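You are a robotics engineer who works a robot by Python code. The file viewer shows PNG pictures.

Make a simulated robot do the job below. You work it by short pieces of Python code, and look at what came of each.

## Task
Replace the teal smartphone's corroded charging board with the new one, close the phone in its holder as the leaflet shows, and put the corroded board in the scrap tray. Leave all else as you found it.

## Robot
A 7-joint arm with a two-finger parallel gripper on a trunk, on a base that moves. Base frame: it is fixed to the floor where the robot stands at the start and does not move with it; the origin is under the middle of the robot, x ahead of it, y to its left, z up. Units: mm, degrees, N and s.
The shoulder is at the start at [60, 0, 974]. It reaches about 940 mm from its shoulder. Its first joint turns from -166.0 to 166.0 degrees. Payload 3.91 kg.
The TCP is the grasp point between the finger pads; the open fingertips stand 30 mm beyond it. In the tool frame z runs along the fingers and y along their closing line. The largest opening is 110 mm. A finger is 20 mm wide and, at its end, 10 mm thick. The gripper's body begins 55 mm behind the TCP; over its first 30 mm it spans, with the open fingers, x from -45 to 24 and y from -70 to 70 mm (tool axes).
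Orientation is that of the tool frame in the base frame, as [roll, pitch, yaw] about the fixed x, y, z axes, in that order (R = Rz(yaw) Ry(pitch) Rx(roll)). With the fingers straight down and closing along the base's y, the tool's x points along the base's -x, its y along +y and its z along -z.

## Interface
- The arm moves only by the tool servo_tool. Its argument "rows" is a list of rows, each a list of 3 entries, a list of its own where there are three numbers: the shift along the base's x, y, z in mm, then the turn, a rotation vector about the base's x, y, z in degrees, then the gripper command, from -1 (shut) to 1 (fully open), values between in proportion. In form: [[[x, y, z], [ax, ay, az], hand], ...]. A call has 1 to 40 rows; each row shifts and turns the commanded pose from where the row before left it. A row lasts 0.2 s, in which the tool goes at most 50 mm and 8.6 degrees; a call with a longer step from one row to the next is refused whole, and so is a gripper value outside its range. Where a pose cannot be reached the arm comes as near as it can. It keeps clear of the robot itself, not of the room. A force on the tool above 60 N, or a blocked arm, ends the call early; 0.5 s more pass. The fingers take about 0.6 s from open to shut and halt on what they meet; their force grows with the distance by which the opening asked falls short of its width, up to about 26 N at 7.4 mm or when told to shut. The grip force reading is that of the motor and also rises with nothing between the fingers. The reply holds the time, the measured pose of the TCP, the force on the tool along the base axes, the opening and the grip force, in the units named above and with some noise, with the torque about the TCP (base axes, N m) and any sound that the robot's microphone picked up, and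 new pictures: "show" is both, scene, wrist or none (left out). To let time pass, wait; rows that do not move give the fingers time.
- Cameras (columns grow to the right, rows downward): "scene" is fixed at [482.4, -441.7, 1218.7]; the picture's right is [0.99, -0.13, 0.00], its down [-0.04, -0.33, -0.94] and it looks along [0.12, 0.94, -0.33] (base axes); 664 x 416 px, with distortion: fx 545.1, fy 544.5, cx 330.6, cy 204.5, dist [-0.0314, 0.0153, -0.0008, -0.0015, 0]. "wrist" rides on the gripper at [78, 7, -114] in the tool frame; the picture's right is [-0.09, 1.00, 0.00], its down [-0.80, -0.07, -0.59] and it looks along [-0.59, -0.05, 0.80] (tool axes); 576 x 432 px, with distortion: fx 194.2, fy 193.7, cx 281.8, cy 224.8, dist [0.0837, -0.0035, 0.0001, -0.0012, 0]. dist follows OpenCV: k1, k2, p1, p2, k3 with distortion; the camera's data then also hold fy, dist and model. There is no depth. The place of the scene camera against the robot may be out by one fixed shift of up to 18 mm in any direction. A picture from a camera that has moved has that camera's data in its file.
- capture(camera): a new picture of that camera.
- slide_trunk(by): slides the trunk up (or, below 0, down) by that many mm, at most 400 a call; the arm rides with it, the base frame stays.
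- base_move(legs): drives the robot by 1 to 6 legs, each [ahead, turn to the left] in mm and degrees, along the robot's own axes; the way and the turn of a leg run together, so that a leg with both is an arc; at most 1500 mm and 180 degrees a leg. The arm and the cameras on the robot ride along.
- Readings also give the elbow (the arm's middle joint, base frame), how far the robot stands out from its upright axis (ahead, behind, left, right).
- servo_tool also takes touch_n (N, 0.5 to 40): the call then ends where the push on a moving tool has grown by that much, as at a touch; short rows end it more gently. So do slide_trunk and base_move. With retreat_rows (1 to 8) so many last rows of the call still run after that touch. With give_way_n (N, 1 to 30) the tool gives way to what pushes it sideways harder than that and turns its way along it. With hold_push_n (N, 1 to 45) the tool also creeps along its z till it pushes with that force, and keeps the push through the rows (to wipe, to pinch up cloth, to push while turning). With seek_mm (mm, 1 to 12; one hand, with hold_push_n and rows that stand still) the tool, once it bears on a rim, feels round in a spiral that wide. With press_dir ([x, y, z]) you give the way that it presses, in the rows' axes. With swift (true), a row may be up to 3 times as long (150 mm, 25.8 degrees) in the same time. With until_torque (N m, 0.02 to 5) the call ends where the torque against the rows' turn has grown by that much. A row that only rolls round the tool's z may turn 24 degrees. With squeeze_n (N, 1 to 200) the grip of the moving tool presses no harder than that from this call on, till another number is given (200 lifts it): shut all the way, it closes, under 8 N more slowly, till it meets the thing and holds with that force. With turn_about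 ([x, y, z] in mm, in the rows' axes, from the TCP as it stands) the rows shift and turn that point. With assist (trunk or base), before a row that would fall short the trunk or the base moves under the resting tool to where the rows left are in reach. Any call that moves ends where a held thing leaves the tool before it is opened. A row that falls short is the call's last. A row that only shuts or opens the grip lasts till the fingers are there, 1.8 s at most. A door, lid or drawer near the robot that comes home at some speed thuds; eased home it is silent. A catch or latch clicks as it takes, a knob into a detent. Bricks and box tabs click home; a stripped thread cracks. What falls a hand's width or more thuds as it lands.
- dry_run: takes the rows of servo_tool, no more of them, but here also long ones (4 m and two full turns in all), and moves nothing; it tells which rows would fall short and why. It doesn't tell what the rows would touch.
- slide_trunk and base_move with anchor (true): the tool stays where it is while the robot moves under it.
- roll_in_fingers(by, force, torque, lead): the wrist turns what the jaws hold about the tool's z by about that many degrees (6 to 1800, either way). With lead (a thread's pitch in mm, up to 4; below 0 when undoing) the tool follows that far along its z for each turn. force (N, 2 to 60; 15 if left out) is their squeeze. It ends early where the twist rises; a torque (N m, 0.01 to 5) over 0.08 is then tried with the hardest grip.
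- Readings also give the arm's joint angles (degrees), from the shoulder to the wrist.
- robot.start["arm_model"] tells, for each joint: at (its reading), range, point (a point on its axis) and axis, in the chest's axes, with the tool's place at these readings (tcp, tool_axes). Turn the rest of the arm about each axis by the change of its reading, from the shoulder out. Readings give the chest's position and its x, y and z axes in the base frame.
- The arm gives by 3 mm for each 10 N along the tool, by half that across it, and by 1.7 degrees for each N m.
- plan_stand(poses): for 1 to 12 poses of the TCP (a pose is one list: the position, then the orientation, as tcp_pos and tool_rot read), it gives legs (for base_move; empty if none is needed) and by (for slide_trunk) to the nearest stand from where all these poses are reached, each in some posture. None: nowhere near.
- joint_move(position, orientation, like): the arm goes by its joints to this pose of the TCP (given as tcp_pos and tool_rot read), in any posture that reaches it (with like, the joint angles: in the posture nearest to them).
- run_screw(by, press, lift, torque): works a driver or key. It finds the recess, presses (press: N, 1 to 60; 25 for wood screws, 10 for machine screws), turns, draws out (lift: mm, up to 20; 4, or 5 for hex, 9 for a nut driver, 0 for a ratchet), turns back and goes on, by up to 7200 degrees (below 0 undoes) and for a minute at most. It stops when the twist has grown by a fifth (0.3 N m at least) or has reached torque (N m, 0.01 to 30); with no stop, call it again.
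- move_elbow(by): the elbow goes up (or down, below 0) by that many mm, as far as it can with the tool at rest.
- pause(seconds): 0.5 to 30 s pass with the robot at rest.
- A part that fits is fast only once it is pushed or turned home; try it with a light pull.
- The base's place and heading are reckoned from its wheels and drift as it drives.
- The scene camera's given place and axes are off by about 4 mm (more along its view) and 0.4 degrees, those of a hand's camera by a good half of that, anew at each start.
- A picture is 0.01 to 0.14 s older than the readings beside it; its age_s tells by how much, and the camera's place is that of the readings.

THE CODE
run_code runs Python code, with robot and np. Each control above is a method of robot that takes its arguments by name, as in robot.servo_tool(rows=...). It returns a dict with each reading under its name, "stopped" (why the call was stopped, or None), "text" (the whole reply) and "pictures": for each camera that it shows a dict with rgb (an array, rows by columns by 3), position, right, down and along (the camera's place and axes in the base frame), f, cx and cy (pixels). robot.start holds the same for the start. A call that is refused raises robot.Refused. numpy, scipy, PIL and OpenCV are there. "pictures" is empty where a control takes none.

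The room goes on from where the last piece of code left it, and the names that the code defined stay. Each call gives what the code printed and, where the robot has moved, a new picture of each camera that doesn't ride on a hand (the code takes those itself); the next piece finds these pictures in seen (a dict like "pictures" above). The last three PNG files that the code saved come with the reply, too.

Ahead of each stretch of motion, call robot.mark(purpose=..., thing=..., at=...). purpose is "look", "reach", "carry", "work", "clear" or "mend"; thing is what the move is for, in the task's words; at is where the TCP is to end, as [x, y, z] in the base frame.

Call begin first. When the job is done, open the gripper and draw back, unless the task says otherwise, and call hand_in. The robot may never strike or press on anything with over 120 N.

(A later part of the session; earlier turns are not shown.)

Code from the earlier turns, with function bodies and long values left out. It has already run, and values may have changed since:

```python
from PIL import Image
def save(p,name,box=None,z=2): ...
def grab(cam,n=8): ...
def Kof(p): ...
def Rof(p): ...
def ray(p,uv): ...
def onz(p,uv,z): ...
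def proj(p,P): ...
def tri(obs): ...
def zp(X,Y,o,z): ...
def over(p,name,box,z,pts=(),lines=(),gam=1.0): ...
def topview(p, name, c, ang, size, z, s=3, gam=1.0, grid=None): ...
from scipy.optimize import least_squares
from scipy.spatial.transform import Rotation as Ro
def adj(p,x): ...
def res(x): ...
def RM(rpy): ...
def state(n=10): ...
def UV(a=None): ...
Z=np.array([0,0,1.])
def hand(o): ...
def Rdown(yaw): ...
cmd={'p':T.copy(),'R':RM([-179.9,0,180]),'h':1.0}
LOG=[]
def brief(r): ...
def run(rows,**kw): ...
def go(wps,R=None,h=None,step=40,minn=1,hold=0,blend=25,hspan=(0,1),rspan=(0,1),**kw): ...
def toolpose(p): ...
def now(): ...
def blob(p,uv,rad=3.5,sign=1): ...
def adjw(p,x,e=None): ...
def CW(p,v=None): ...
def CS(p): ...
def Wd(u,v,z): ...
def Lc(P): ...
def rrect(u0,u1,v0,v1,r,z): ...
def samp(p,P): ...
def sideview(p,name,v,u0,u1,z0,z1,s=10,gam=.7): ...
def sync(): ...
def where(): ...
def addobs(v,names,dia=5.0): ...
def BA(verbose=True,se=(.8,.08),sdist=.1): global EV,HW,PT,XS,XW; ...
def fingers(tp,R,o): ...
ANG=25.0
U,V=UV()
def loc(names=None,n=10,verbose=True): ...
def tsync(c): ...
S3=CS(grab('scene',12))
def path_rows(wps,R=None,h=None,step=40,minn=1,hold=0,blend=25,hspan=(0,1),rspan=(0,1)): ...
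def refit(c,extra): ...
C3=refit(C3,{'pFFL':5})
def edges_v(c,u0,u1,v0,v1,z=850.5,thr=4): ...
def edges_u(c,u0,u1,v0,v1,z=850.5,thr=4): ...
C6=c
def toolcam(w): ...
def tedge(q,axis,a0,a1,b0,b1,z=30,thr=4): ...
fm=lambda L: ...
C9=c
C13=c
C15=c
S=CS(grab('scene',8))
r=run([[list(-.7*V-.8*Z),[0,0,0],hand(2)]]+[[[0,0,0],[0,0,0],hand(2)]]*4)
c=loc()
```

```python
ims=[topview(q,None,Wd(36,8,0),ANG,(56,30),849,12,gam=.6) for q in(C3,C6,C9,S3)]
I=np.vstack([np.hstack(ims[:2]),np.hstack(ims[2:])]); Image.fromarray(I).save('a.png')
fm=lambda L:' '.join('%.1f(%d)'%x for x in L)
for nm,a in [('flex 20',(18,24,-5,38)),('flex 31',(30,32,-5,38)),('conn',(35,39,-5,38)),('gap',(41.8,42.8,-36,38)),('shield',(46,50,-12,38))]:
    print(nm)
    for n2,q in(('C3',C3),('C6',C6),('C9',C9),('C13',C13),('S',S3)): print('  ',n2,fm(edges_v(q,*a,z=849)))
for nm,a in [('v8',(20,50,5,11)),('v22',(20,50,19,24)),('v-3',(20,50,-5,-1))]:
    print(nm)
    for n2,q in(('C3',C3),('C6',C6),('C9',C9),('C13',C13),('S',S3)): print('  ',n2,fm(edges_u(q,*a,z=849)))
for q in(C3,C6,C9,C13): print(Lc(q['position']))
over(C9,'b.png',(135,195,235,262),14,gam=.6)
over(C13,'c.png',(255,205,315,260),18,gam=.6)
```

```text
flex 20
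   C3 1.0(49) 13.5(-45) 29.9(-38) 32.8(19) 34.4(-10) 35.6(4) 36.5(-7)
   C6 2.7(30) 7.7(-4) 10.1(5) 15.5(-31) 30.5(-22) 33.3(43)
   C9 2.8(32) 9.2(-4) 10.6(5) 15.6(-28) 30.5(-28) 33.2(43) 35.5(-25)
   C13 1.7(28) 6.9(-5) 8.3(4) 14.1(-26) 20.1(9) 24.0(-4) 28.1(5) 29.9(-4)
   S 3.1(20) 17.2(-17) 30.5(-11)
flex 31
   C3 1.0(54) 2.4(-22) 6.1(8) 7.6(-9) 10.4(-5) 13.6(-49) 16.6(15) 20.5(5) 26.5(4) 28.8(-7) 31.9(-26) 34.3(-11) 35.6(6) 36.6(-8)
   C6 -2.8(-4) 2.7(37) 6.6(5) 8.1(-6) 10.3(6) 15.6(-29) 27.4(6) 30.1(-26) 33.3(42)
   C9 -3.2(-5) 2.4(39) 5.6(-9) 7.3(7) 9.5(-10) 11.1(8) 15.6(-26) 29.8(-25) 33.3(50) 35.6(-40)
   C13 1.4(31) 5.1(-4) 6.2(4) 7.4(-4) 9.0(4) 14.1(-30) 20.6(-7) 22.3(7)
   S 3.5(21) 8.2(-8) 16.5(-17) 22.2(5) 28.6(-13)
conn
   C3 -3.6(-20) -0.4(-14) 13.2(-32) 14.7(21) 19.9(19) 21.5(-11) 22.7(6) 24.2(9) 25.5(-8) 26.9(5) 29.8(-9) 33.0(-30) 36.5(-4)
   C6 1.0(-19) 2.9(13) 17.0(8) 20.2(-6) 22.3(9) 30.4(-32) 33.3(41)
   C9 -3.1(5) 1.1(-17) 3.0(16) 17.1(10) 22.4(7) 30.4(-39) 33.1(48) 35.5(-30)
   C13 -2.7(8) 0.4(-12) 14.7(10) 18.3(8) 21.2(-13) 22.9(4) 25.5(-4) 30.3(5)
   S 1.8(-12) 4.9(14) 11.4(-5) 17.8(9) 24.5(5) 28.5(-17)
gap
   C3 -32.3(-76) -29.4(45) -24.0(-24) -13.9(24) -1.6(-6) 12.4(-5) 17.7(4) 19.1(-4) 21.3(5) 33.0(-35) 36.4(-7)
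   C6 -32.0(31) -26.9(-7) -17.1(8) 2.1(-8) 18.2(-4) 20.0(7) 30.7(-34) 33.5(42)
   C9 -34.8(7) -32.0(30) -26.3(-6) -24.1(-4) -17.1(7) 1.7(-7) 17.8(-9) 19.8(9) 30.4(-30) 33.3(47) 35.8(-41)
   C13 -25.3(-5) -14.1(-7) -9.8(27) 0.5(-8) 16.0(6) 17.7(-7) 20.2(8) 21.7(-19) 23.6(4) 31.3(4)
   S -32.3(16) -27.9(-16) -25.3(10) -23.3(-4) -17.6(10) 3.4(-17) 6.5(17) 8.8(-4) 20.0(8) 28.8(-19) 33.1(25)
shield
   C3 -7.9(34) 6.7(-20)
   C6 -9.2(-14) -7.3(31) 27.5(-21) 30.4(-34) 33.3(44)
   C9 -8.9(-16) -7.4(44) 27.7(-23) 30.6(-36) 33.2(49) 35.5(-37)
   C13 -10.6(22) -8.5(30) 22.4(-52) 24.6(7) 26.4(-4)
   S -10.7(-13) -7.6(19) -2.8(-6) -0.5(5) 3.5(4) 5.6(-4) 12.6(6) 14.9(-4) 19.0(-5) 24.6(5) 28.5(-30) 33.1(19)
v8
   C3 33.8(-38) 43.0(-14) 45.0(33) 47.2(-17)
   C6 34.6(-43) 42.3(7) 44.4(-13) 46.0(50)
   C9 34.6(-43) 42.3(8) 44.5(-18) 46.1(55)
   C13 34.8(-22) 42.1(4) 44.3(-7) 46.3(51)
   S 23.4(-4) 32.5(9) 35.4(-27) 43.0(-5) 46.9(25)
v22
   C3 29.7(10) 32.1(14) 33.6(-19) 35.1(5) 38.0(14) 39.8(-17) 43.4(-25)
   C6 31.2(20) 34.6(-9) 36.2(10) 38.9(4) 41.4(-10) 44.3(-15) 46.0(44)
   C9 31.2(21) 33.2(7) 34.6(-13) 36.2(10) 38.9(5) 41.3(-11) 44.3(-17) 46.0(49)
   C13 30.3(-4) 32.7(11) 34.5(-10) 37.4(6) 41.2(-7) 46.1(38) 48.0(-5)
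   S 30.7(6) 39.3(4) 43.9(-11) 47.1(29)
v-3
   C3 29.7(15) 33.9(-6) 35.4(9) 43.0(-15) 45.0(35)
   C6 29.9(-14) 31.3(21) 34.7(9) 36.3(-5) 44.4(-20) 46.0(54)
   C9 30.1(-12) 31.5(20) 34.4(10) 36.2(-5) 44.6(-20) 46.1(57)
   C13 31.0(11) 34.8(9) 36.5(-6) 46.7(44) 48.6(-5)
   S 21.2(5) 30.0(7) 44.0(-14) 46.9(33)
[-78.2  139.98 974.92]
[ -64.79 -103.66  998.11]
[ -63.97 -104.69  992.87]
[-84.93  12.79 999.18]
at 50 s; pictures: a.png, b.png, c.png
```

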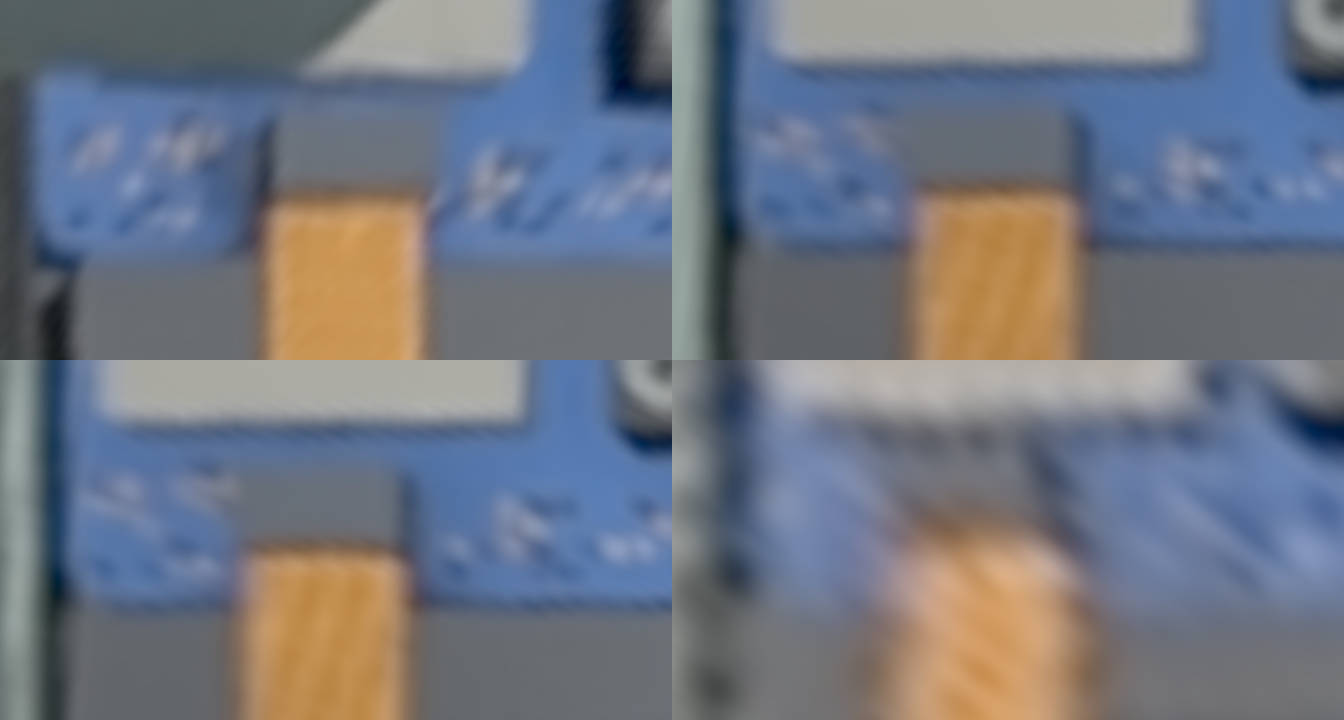

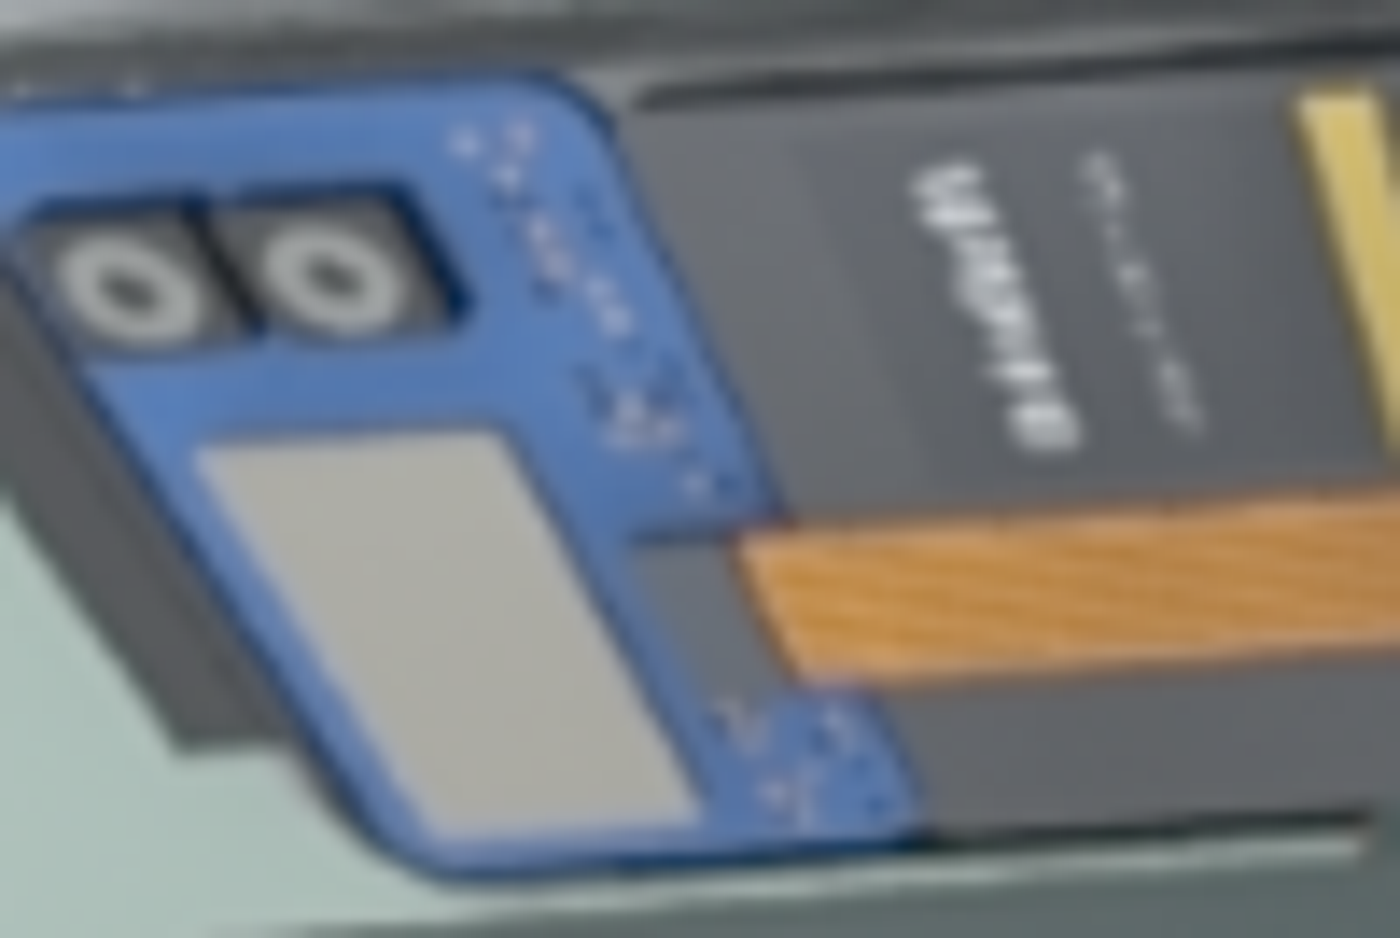

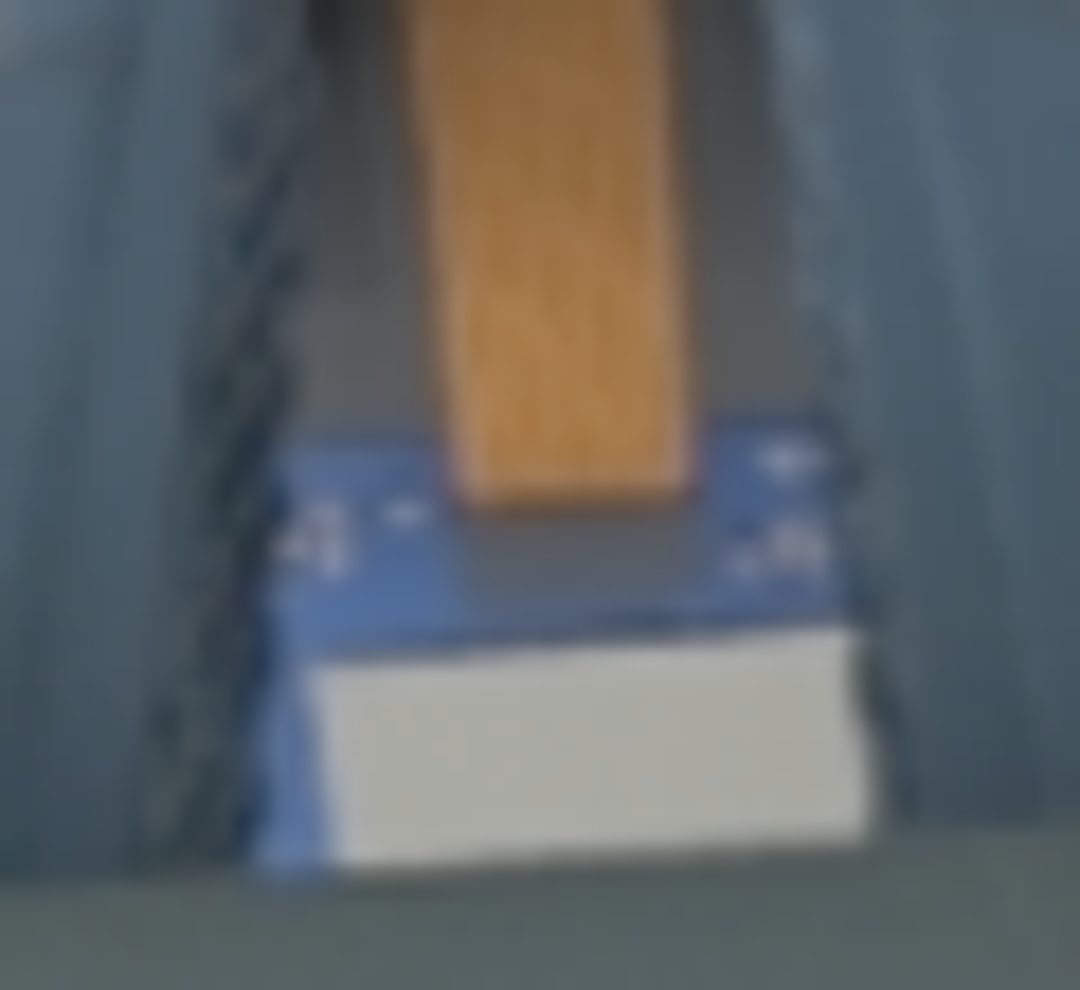

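```python
robot.mark(purpose='mend',thing='flex cable (its connector)',at=list(Wd(31,8,882)))
cmd['p']=c['tp']-1.7*Z
r=go([Wd(-7,8,892),Wd(31,8,892),Wd(31,8,886)],Rdown(ANG),hand(22),step=14,blend=6,hspan=(.12,1)); c=loc(); print(Lc(r['tcp_pos']))
tsync(c)
r=go([Wd(31,8,884.5),Wd(31,8,879)],step=1.0,blend=1,touch_n=3.0); c=loc(); print(Lc(r['tcp_pos'])); C18=c
over(c,'b.png',(230,160,340,260),11,gam=.65,lines=fingers(c['tp'],c['R'],22))
topview(c,'c.png',Wd(-55,0,0),ANG,(84,54),846.8,15,grid=5,gam=.8)
```

```text
cmd [650.65 307.77 886.  ] [-180.    0. -155.]
t 51.3 pos [651.4, 308.0, 883.5] rot [-180.0, 0.1, -155.2] F [0.3, 0.0, 0.8] M [-0.02, 0.0, -0.01] open 22.1 gf 0.1 stop None
  > joints allow a turn about the tool's z of: [190.0, -190.0]
TRUE uvz [ 32.26   7.85 885.66] rot [-0.06  0.02 -0.17] e [-1.36 -0.57  1.04 -0.1  -0.    0.03] ['bFL', 'bFR', 'pFR'] rms 0.03
[ 31.78   7.89 883.5 ]
cmd [650.65 307.77 879.  ] [-179.94   -0.02 -155.17]
t 53.3 pos [649.0, 308.1, 880.8] rot [-180.0, 0.1, -155.2] F [0.9, -1.4, 0.7] M [0.01, 0.05, 0.02] open 22.1 gf 0.0 stop stopped in row 8: the force on the tool changed by as much as was asked; the commanded pose now lies on the row's line, as far along as the tool got
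  > joints allow a turn about the tool's z of: [190.0, -200.0]
  > stopped in row 8: the force on the tool changed by as much as was asked; the commanded pose now lies on the row's line, as far along as the tool got
TRUE uvz [ 30.28   8.14 881.73] rot [-0.03  0.03 -0.18] e [-0.14  0.07  2.45 -0.03 -0.    0.03] ['bFL', 'bFR', 'pFR'] rms 0.01
[ 29.65   9.   880.8 ]
at 53 s; pictures: scene, b.png, c.png
```

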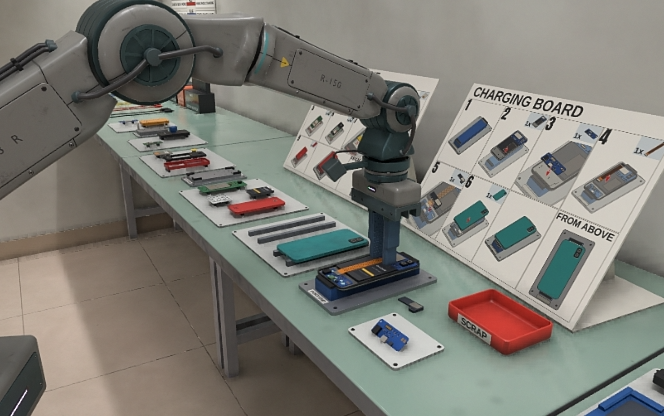

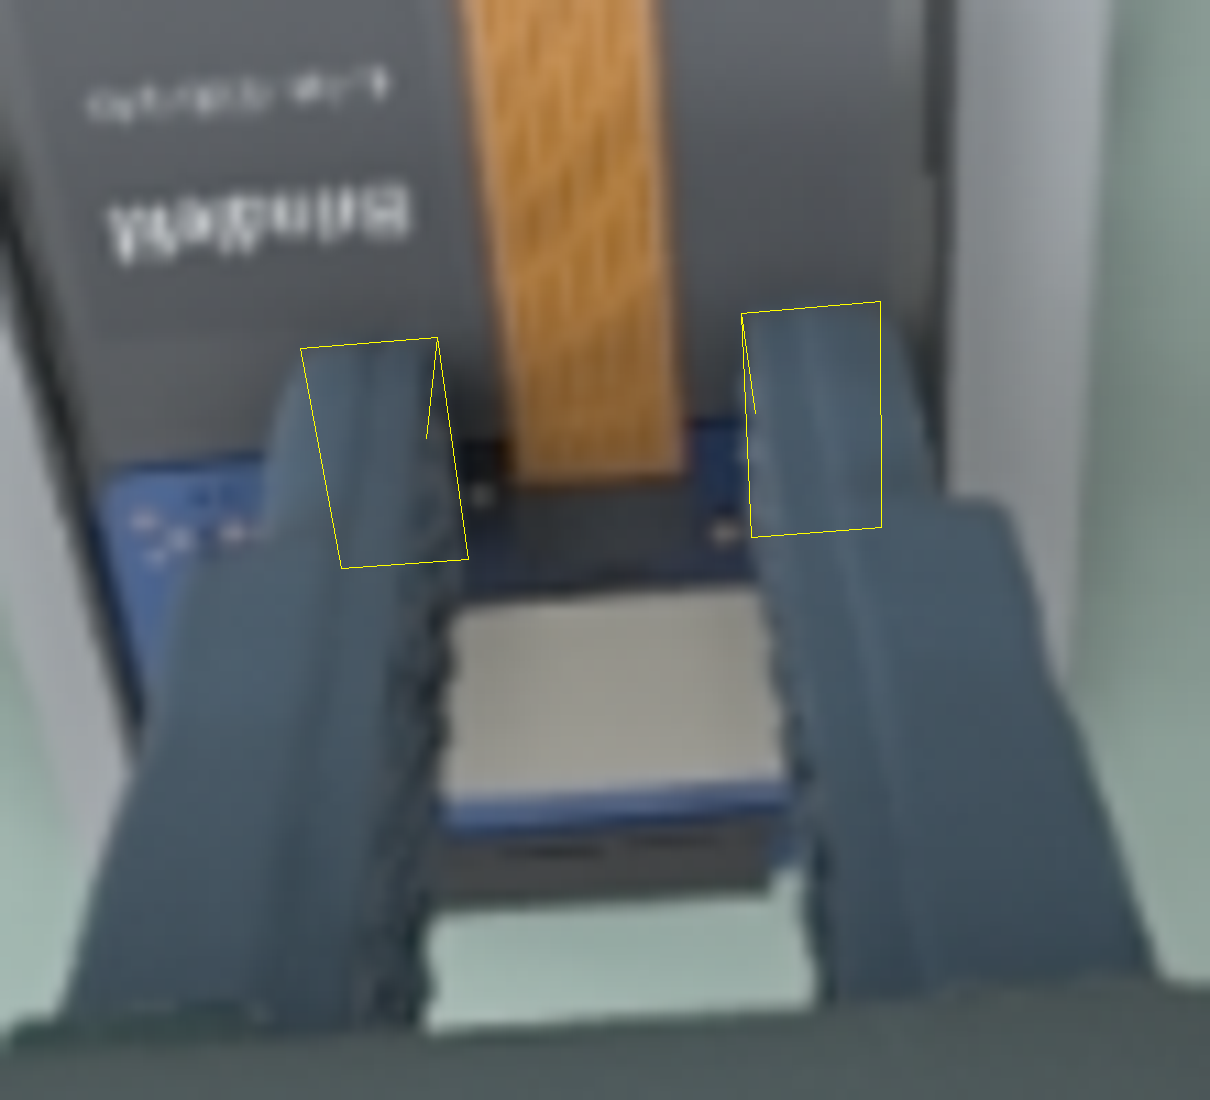

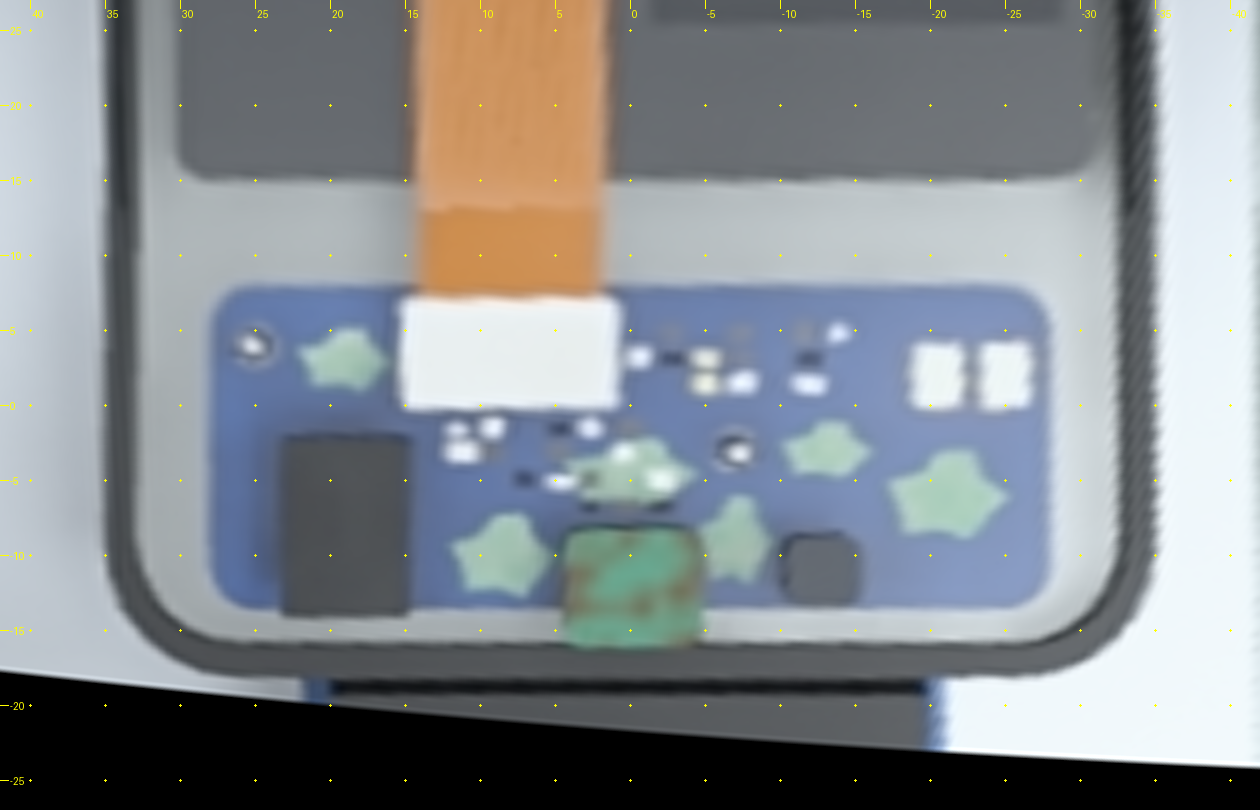

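```python
tsync(c)
r=run([[list(-.6*Z+.6*U),[0,0,0],hand(4)]]+[[[0,0,0],[0,0,0],hand(4)]]*4,squeeze_n=21); c=loc(); print(Lc(r['tcp_pos'])); Cflex=C19=c
if 12.5<r['opening']<15:
    robot.mark(purpose='work',thing='flex cable',at=list(Wd(31,8,892)))
    tsync(c)
    r=go([c['tp']+[0,0,11]],step=1.8); c=loc(); print(Lc(r['tcp_pos'])); C20=c
over(C19,'a.png',(200,10,360,260),4.5,gam=.65)
over(c,'b.png',(200,10,360,260),4.5,gam=.65)
S=CS(grab('scene',8)); over(S,'c.png',(310,235,420,305),12,gam=.6)
```

```text
cmd [650.47 307.84 881.13] [-179.97   -0.03 -155.18]
t 54.9 pos [649.0, 308.1, 880.7] rot [-180.0, 0.1, -155.2] F [0.3, 0.5, 2.4] M [0.03, 0.01, 0.0] open 13.5 gf 18.8 stop None
  > mean force: [-0.17, -0.63, 2.67]
  > joints allow a turn about the tool's z of: [190.0, -200.0]
TRUE uvz [ 30.36   7.99 881.67] rot [-0.03  0.05 -0.19] e [-0.08  0.03  2.43 -0.02  0.    0.03] ['bFL', 'bFR', 'pFR'] rms 0.01
[ 29.65   9.   880.7 ]
cmd [650.07 307.49 892.67] [-179.97   -0.05 -155.19]
t 56.6 pos [648.7, 306.8, 892.3] rot [-180.0, 0.1, -155.2] F [-0.5, -1.4, -0.3] M [-0.01, -0.01, 0.0] open 13.5 gf 19.5 stop None
  > joints allow a turn about the tool's z of: [190.0, -200.0]
  > heard: pop
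TRUE uvz [ 29.62   8.29 892.17] rot [-0.07  0.03 -0.16] e [-0.75 -0.82  0.18 -0.05  0.    0.06] ['bFL', 'bFR', 'pFR'] rms 0.02
[ 28.83   7.95 892.3 ]
at 57 s; pictures: scene, a.png, b.png, c.png
```

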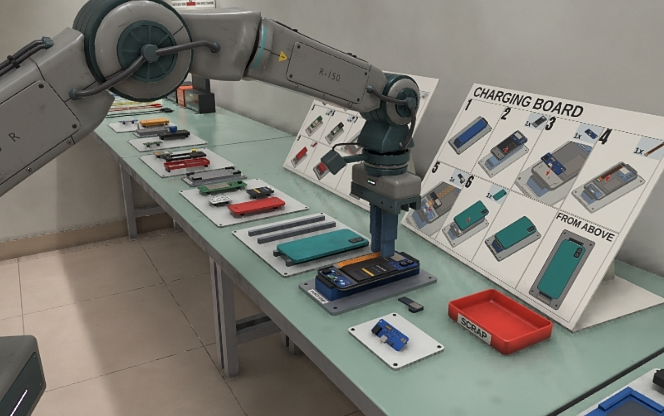

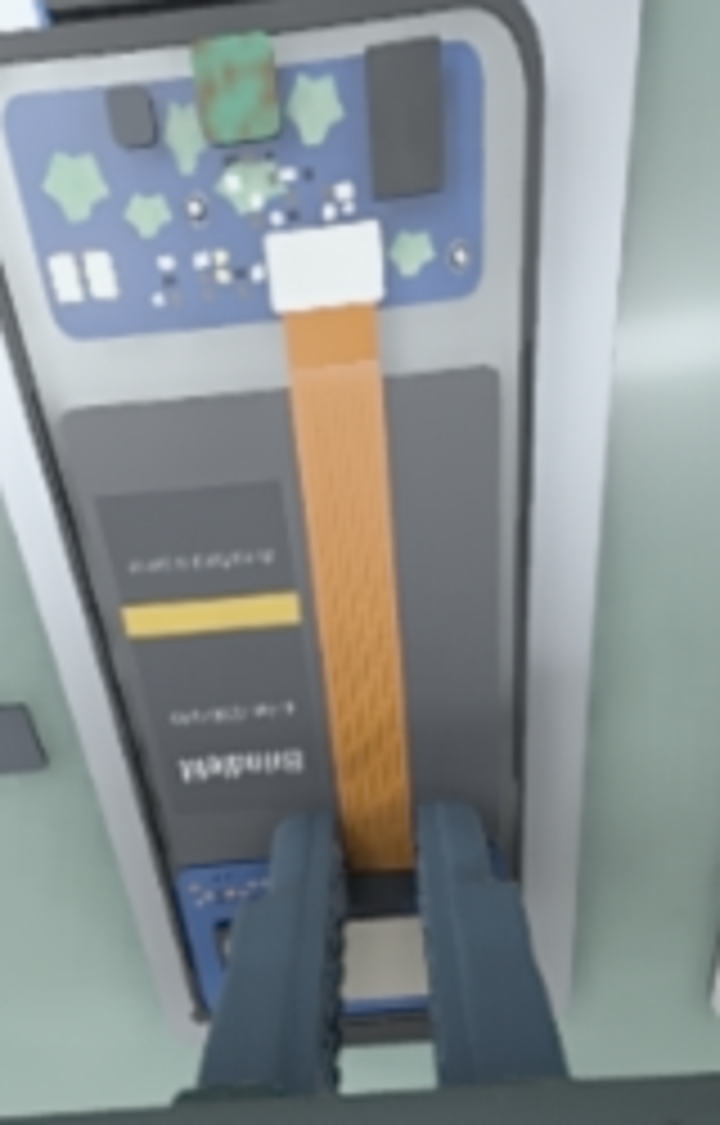

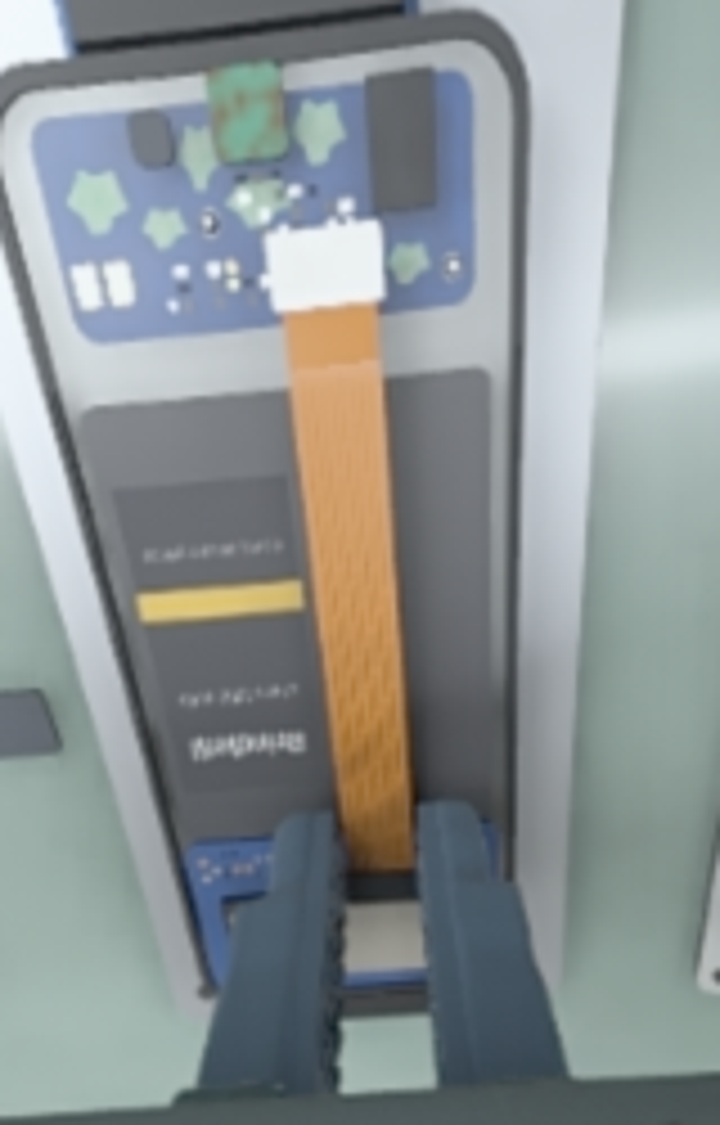

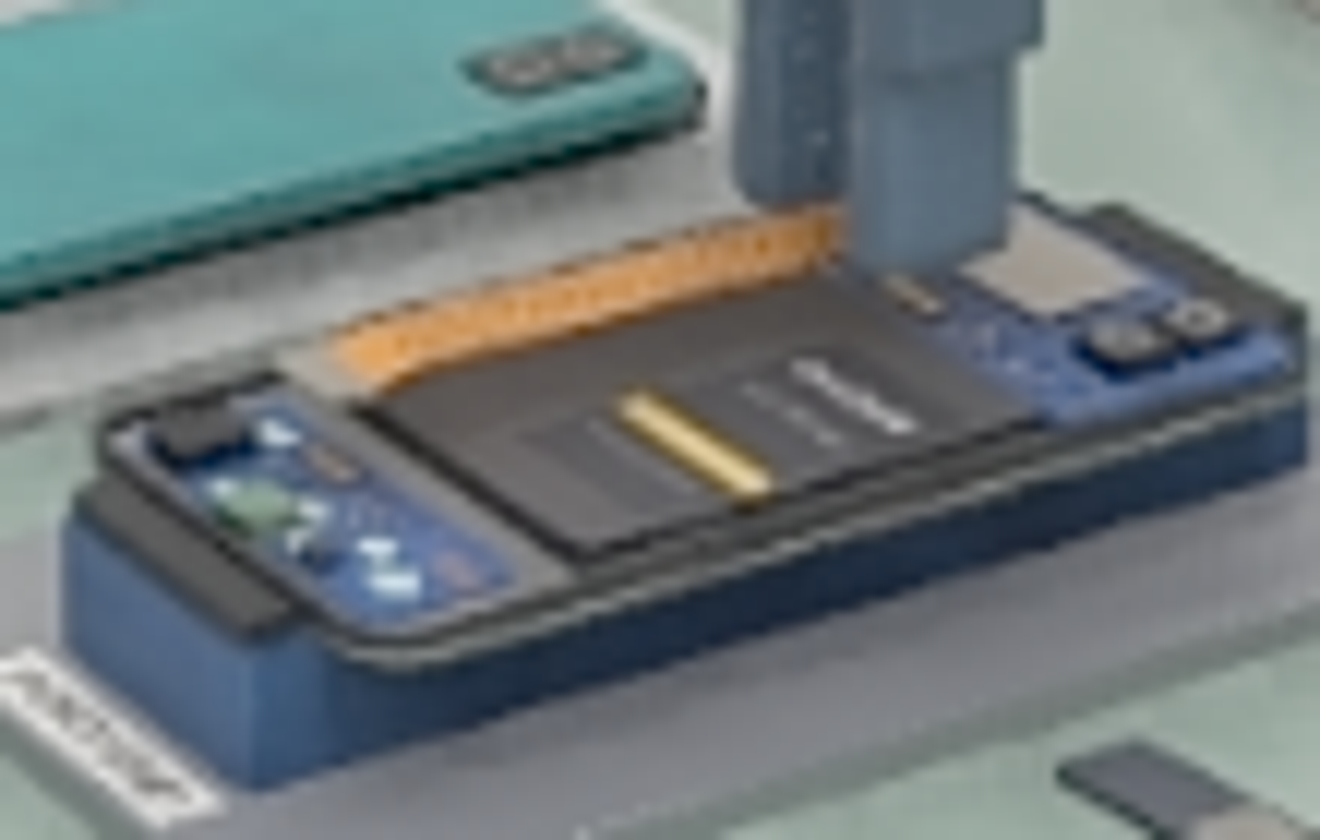

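```python
robot.mark(purpose='carry',thing='flex cable',at=list(Wd(-11,220,865.6)))
tsync(c)
r=go([Wd(28,14,902),Wd(-11,220,896),Wd(-11,220,872)],Rdown(ANG),step=35,blend=20); c=loc(); print(Lc(r['tcp_pos'])); C21=c
over(c,'a.png',(0,0,576,290),2.6,lines=[rrect(-80,80,216,224,.1,833.2)])
S21=CS(grab('scene',12)); over(S21,'c.png',(310,235,420,305),12,gam=.6)
```

```text
cmd [522.99 482.15 872.  ] [-180.    0. -155.]
t 59.3 pos [522.6, 480.0, 870.7] rot [179.6, 0.2, -154.8] F [-0.5, 1.2, 0.1] M [0.01, 0.02, 0.01] open 13.5 gf 19.4 stop None
  > joints allow a turn about the tool's z of: [170.0, -210.0]
TRUE uvz [ -8.55 217.61 870.88] rot [ 0.23 -0.3   0.27] e [0. 0. 0. 0. 0. 0.] [] rms None
[-12.26 218.21 870.7 ]
at 59 s; pictures: scene, a.png, c.png
```

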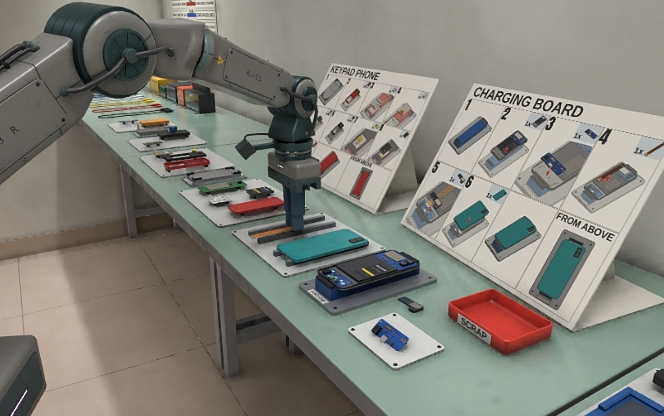

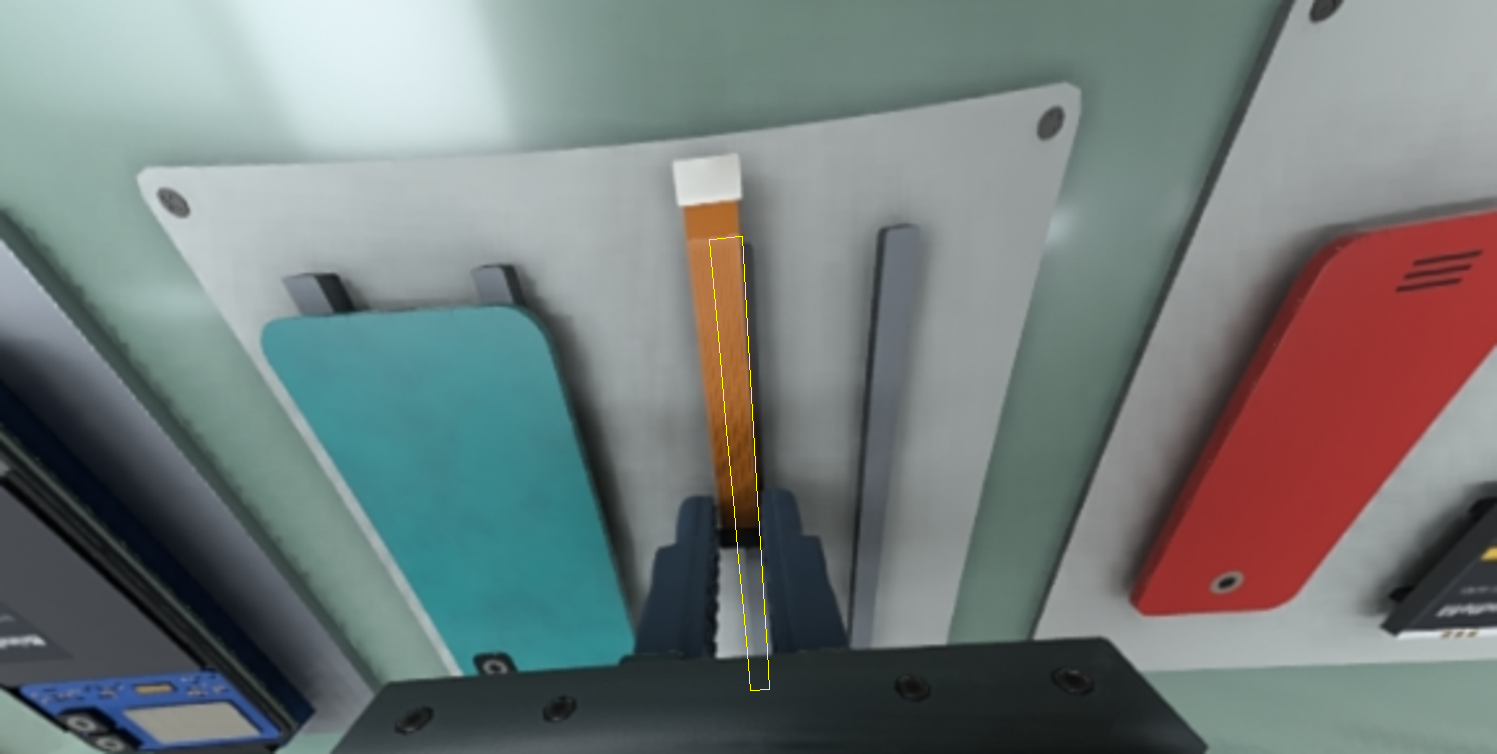

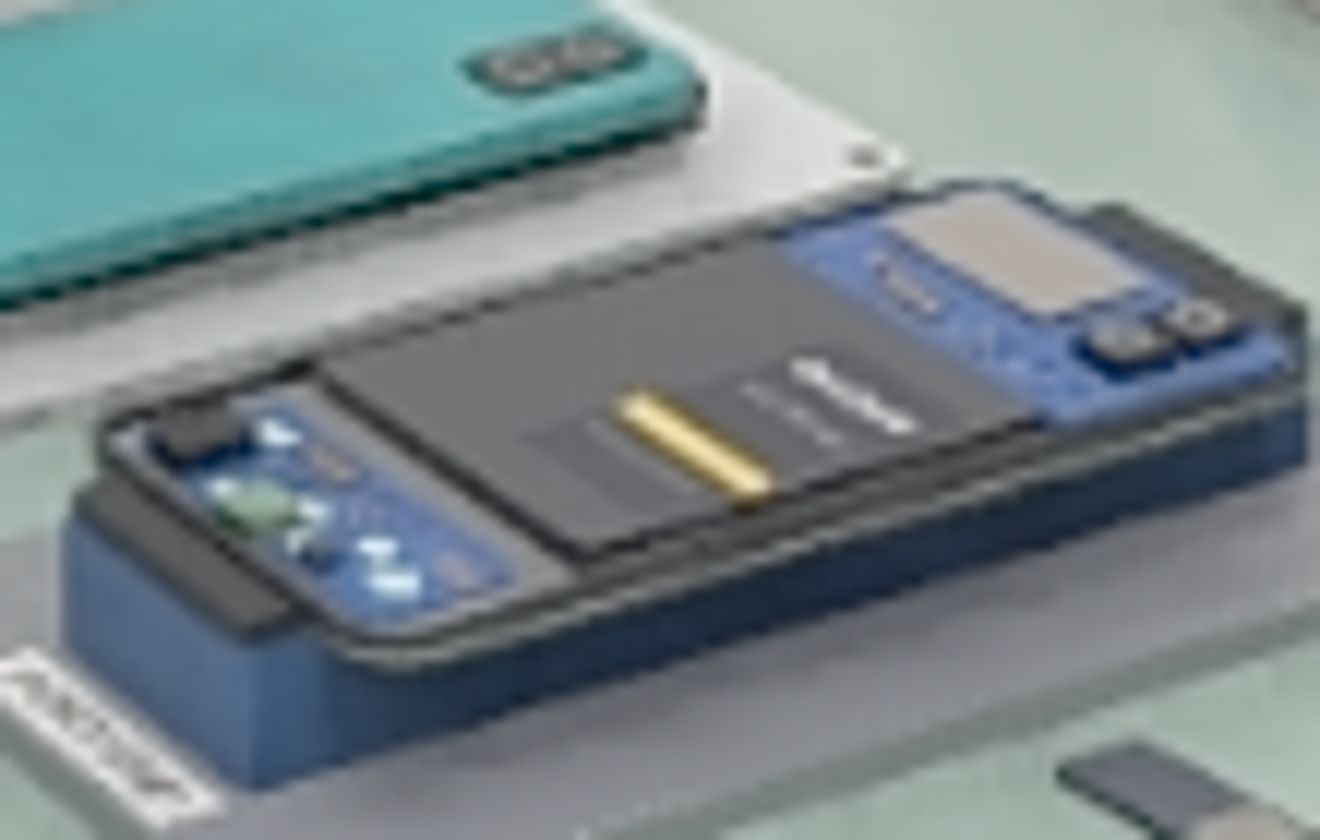

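```python
def loc(names=None,n=10,verbose=True,w=None,rd=None,vmax=245):
    w=w or grab('wrist',n); tp,R=toolpose(w); rd=np.array(rd if rd is not None else LOG[-1]['tcp_pos'])+.3*U-.9*V+.6*Z
    e0=(rd-tp)*.65+.35*(-.4*U-.6*V+.8*Z); e=np.r_[e0,0,0,0]; obs={}
    for it in range(2):
        c=adjw(w,XW,e); obs={}
        for k in (names or PT):
            if (PT[k]-c['position'])@c['along']<20: continue
            uv=proj(c,PT[k])[0]
            if not(8<uv[0]<568 and 8<uv[1]<(vmax if 100<uv[0]<480 else 300)): continue
            rad=max(np.linalg.norm(proj(c,PT[k]+d*2.5)[0]-uv) for d in(U,V,(U+V)*.707,(U-V)*.707))*1.25+1
            with np.errstate(all='ignore'): b=blob(w,uv,rad)
            if not np.linalg.norm(b-uv)<(4.5,1)[it]: continue
            X=onz(c,b,PT[k][2]); a=np.linspace(0,6.28,16)[:,None]; ring=samp(c,X+4*(np.cos(a)*U+np.sin(a)*V)).mean(1); cen=samp(c,X+1*(np.cos(a)*U+np.sin(a)*V)).mean()
            if ring.min()-cen<12 or ring.max()-ring.min()>.8*(ring.mean()-cen): continue
            obs[k]=b
        if not obs: break
        f=lambda e:np.r_[((proj(adjw(w,XW,e),[PT[k] for k in obs])-np.array(list(obs.values())))/.1).ravel(),(e[:3]-e0)/.8,e[3:]/.07]
        e=least_squares(f,e,loss='soft_l1',f_scale=2).x
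    c=adjw(w,XW,e); c['tp']=tp+e[:3]; c['R']=Ro.from_rotvec(np.radians(e[3:])).as_matrix()@R; c['raw']=w; c['obs']=obs;c['e']=e
    rv=(Ro.from_matrix(c['R'])*Rdown(ANG).inv()).as_rotvec(degrees=True)
    if verbose: print('TRUE uvz',Lc(c['tp']),'rot',np.round([rv@U,rv@V,rv[2]],2),'read',Lc(rd),list(obs),'rms',(f(e)[:-6].std()*.1).round(2) if obs else None)
    return c
c=loc(); C21=c
assert len(c['obs'])>=2
tsync(c)
r=go([Wd(-11,220,868.5),Wd(-11,220,865.3)],Rdown(ANG-.15),step=1.0,blend=1,touch_n=2.5,hold=2); c=loc(); C22=c
over(c,'a.png',(200,10,360,260),4.5,gam=.65,lines=[rrect(-80,80,216,224,.1,833.2)])
```

```text
TRUE uvz [-10.58 216.48 871.5 ] rot [ 0.22 -0.3   0.25] read [-11.96 217.31 871.3 ] ['pFL', 'pNR'] rms 0.0
cmd [522.99 482.15 865.3 ] [-180.      0.   -155.15]
t 61.5 pos [521.8, 484.9, 864.3] rot [-179.8, -0.1, -155.3] F [0.0, 0.8, 0.4] M [0.0, 0.03, 0.0] open 13.5 gf 18.9 stop None
  > mean force: [-0.21, 0.05, -0.24]
  > joints allow a turn about the tool's z of: [170.0, -220.0]
TRUE uvz [-10.95 221.7  864.91] rot [-0.21  0.04 -0.28] read [-10.61 222.09 864.9 ] ['pFL', 'pNR'] rms 0.01
at 62 s; pictures: scene, a.png
```

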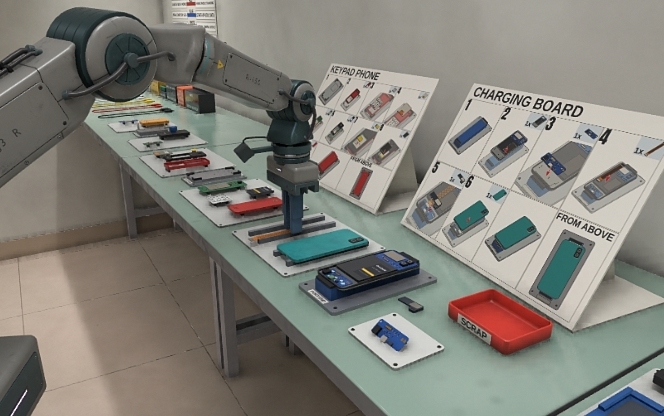

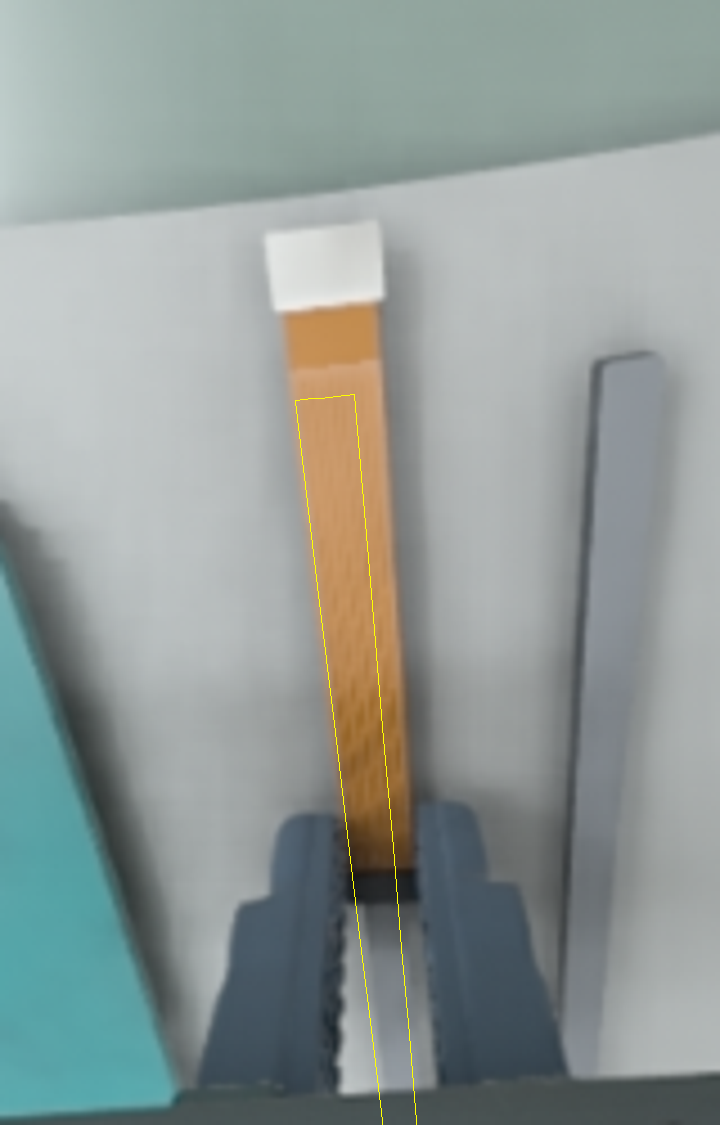

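```python
tsync(c)
r=run([[list(-1.1*V-.3*Z),[0,0,0],cmd['h']],[[0,0,-.5],[0,0,0],cmd['h']],[[0,0,-.5],[0,0,0],cmd['h']]]+[[[0,0,0],[0,0,0],cmd['h']]]*3,touch_n=2.5); c=loc(); C22=c
over(c,'a.png',(200,10,360,260),4.5,gam=.65,lines=[rrect(-80,80,216,224,.1,832.5)])
topview(C21,'b.png',Wd(36,8,0),ANG,(60,40),849.4,15,grid=5,gam=.7)
```

```text
cmd [522.77 482.71 863.61] [-179.79   -0.04 -155.28]
t 62.9 pos [521.8, 484.5, 864.1] rot [-179.8, -0.1, -155.3] F [0.4, -0.5, 0.5] M [-0.01, 0.0, 0.0] open 13.5 gf 18.8 stop None
  > mean force: [0.14, 0.02, 0.35]
  > joints allow a turn about the tool's z of: [170.0, -220.0]
TRUE uvz [-11.19 221.26 864.66] rot [-0.22  0.03 -0.28] read [-10.78 221.73 864.7 ] ['pFL', 'pNR'] rms 0.01
at 63 s; pictures: scene, a.png, b.png
```

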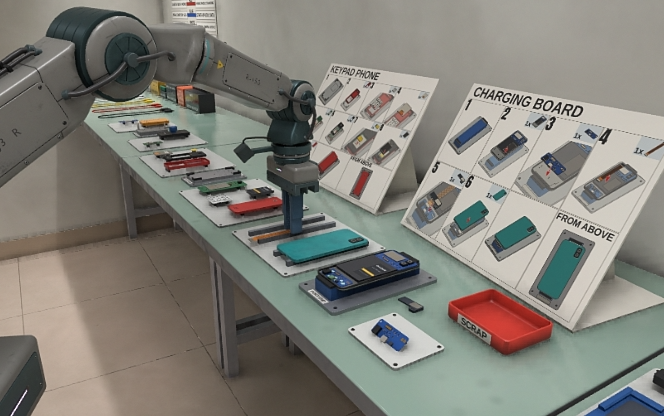

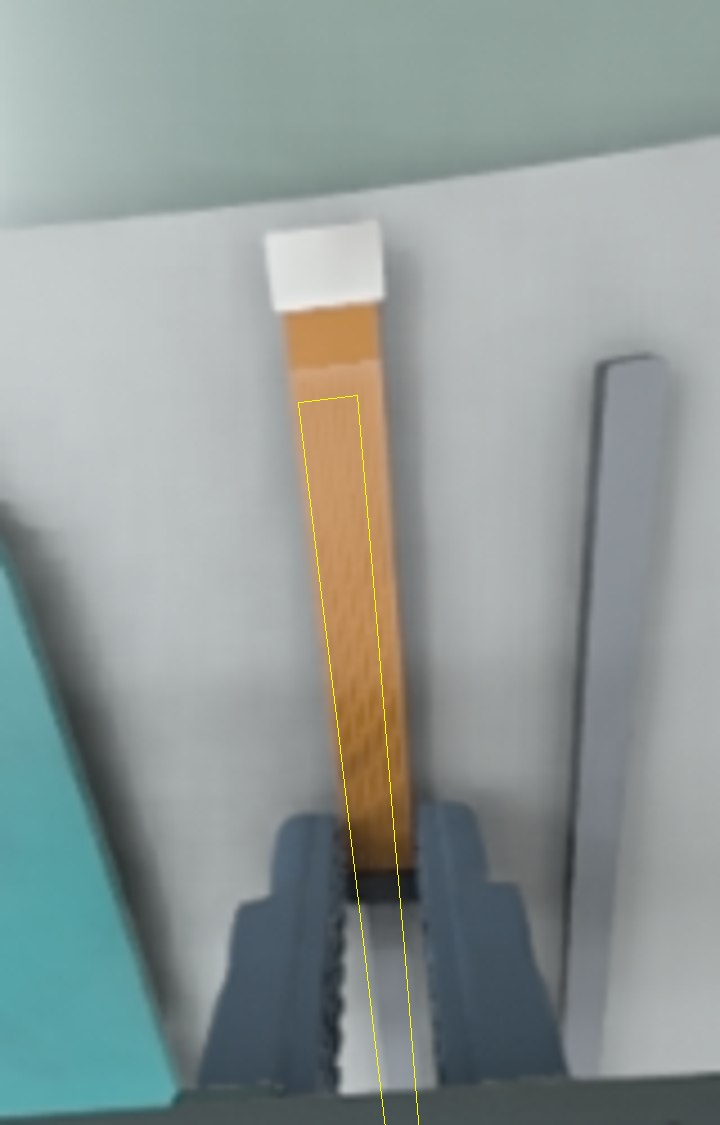

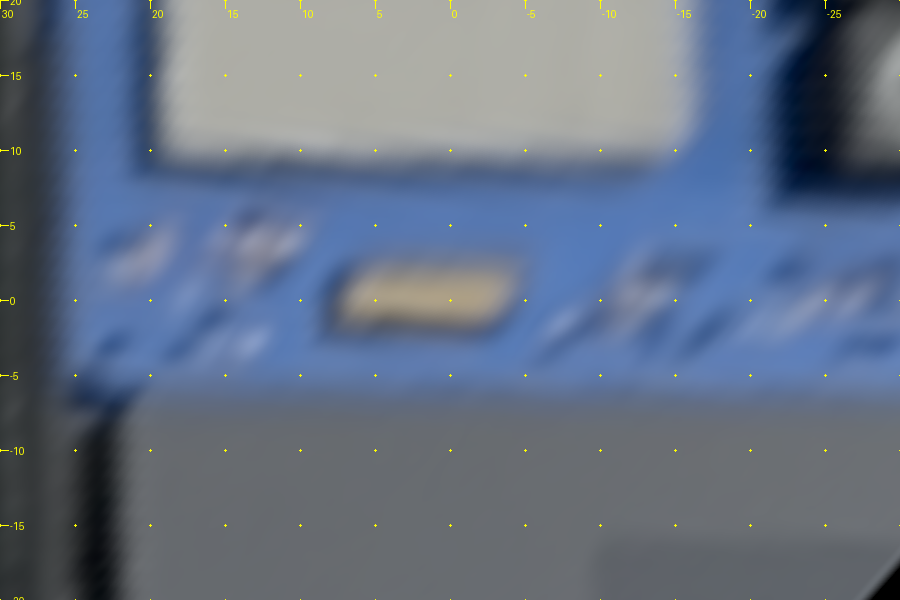

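```python
Cflex_park=C22
robot.mark(purpose='clear',thing='flex cable',at=list(Wd(-11,221,895)))
tsync(c); cmd['p']+=-.6*Z-.4*V
r=run([[[0,0,0],[0,0,0],hand(23)]]); C23=loc()
robot.mark(purpose='reach',thing='corroded charging board',at=list(Wd(-63.5,4.1,879.3)))
r=go([Wd(-11,221,903),Wd(-63.5,4.1,903),Wd(-63.5,4.1,887)],Rdown(ANG),hand(45),step=35,hspan=(.15,1),blend=20); c=loc(); C24=c
over(c,'a.png',(0,0,576,290),2.6)
over(c,'b.png',(220,160,350,260),10,gam=.65,lines=fingers(c['tp']-7.5*Z,c['R'],45))
S=CS(grab('scene',8)); over(S,'c.png',(225,200,345,280),10,gam=.8)
```

```text
cmd [522.45 482.85 864.06] [-179.78   -0.03 -155.28]
t 63.5 pos [522.7, 484.7, 864.3] rot [-179.8, -0.1, -155.3] F [0.6, -0.9, 0.6] M [-0.02, 0.03, 0.02] open 23.2 gf 0.0 stop None
  > mean force: [-0.08, -0.19, -0.13]
  > joints allow a turn about the tool's z of: [170.0, -220.0]
TRUE uvz [-10.31 220.9  864.49] rot [-0.21  0.06 -0.27] read [ -9.88 221.53 864.9 ] ['pFL', 'pNR'] rms 0.01
cmd [566.65 264.3  887.  ] [ 180.    0. -155.]
t 66.6 pos [565.6, 265.6, 886.7] rot [179.9, -0.4, -155.2] F [0.6, -0.5, -0.1] M [-0.01, 0.0, 0.0] open 45.5 gf 0.0 stop None
  > joints allow a turn about the tool's z of: [210.0, -210.0]
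TRUE uvz [-63.47   5.85 887.85] rot [ 0.1   0.43 -0.23] read [-63.6    4.83 887.3 ] ['bFL', 'bFR', 'bNL', 'bNR', 'fNL', 'fNR', 'pFFL', 'pNR'] rms 0.07
at 67 s; pictures: scene, a.png, b.png, c.png
```

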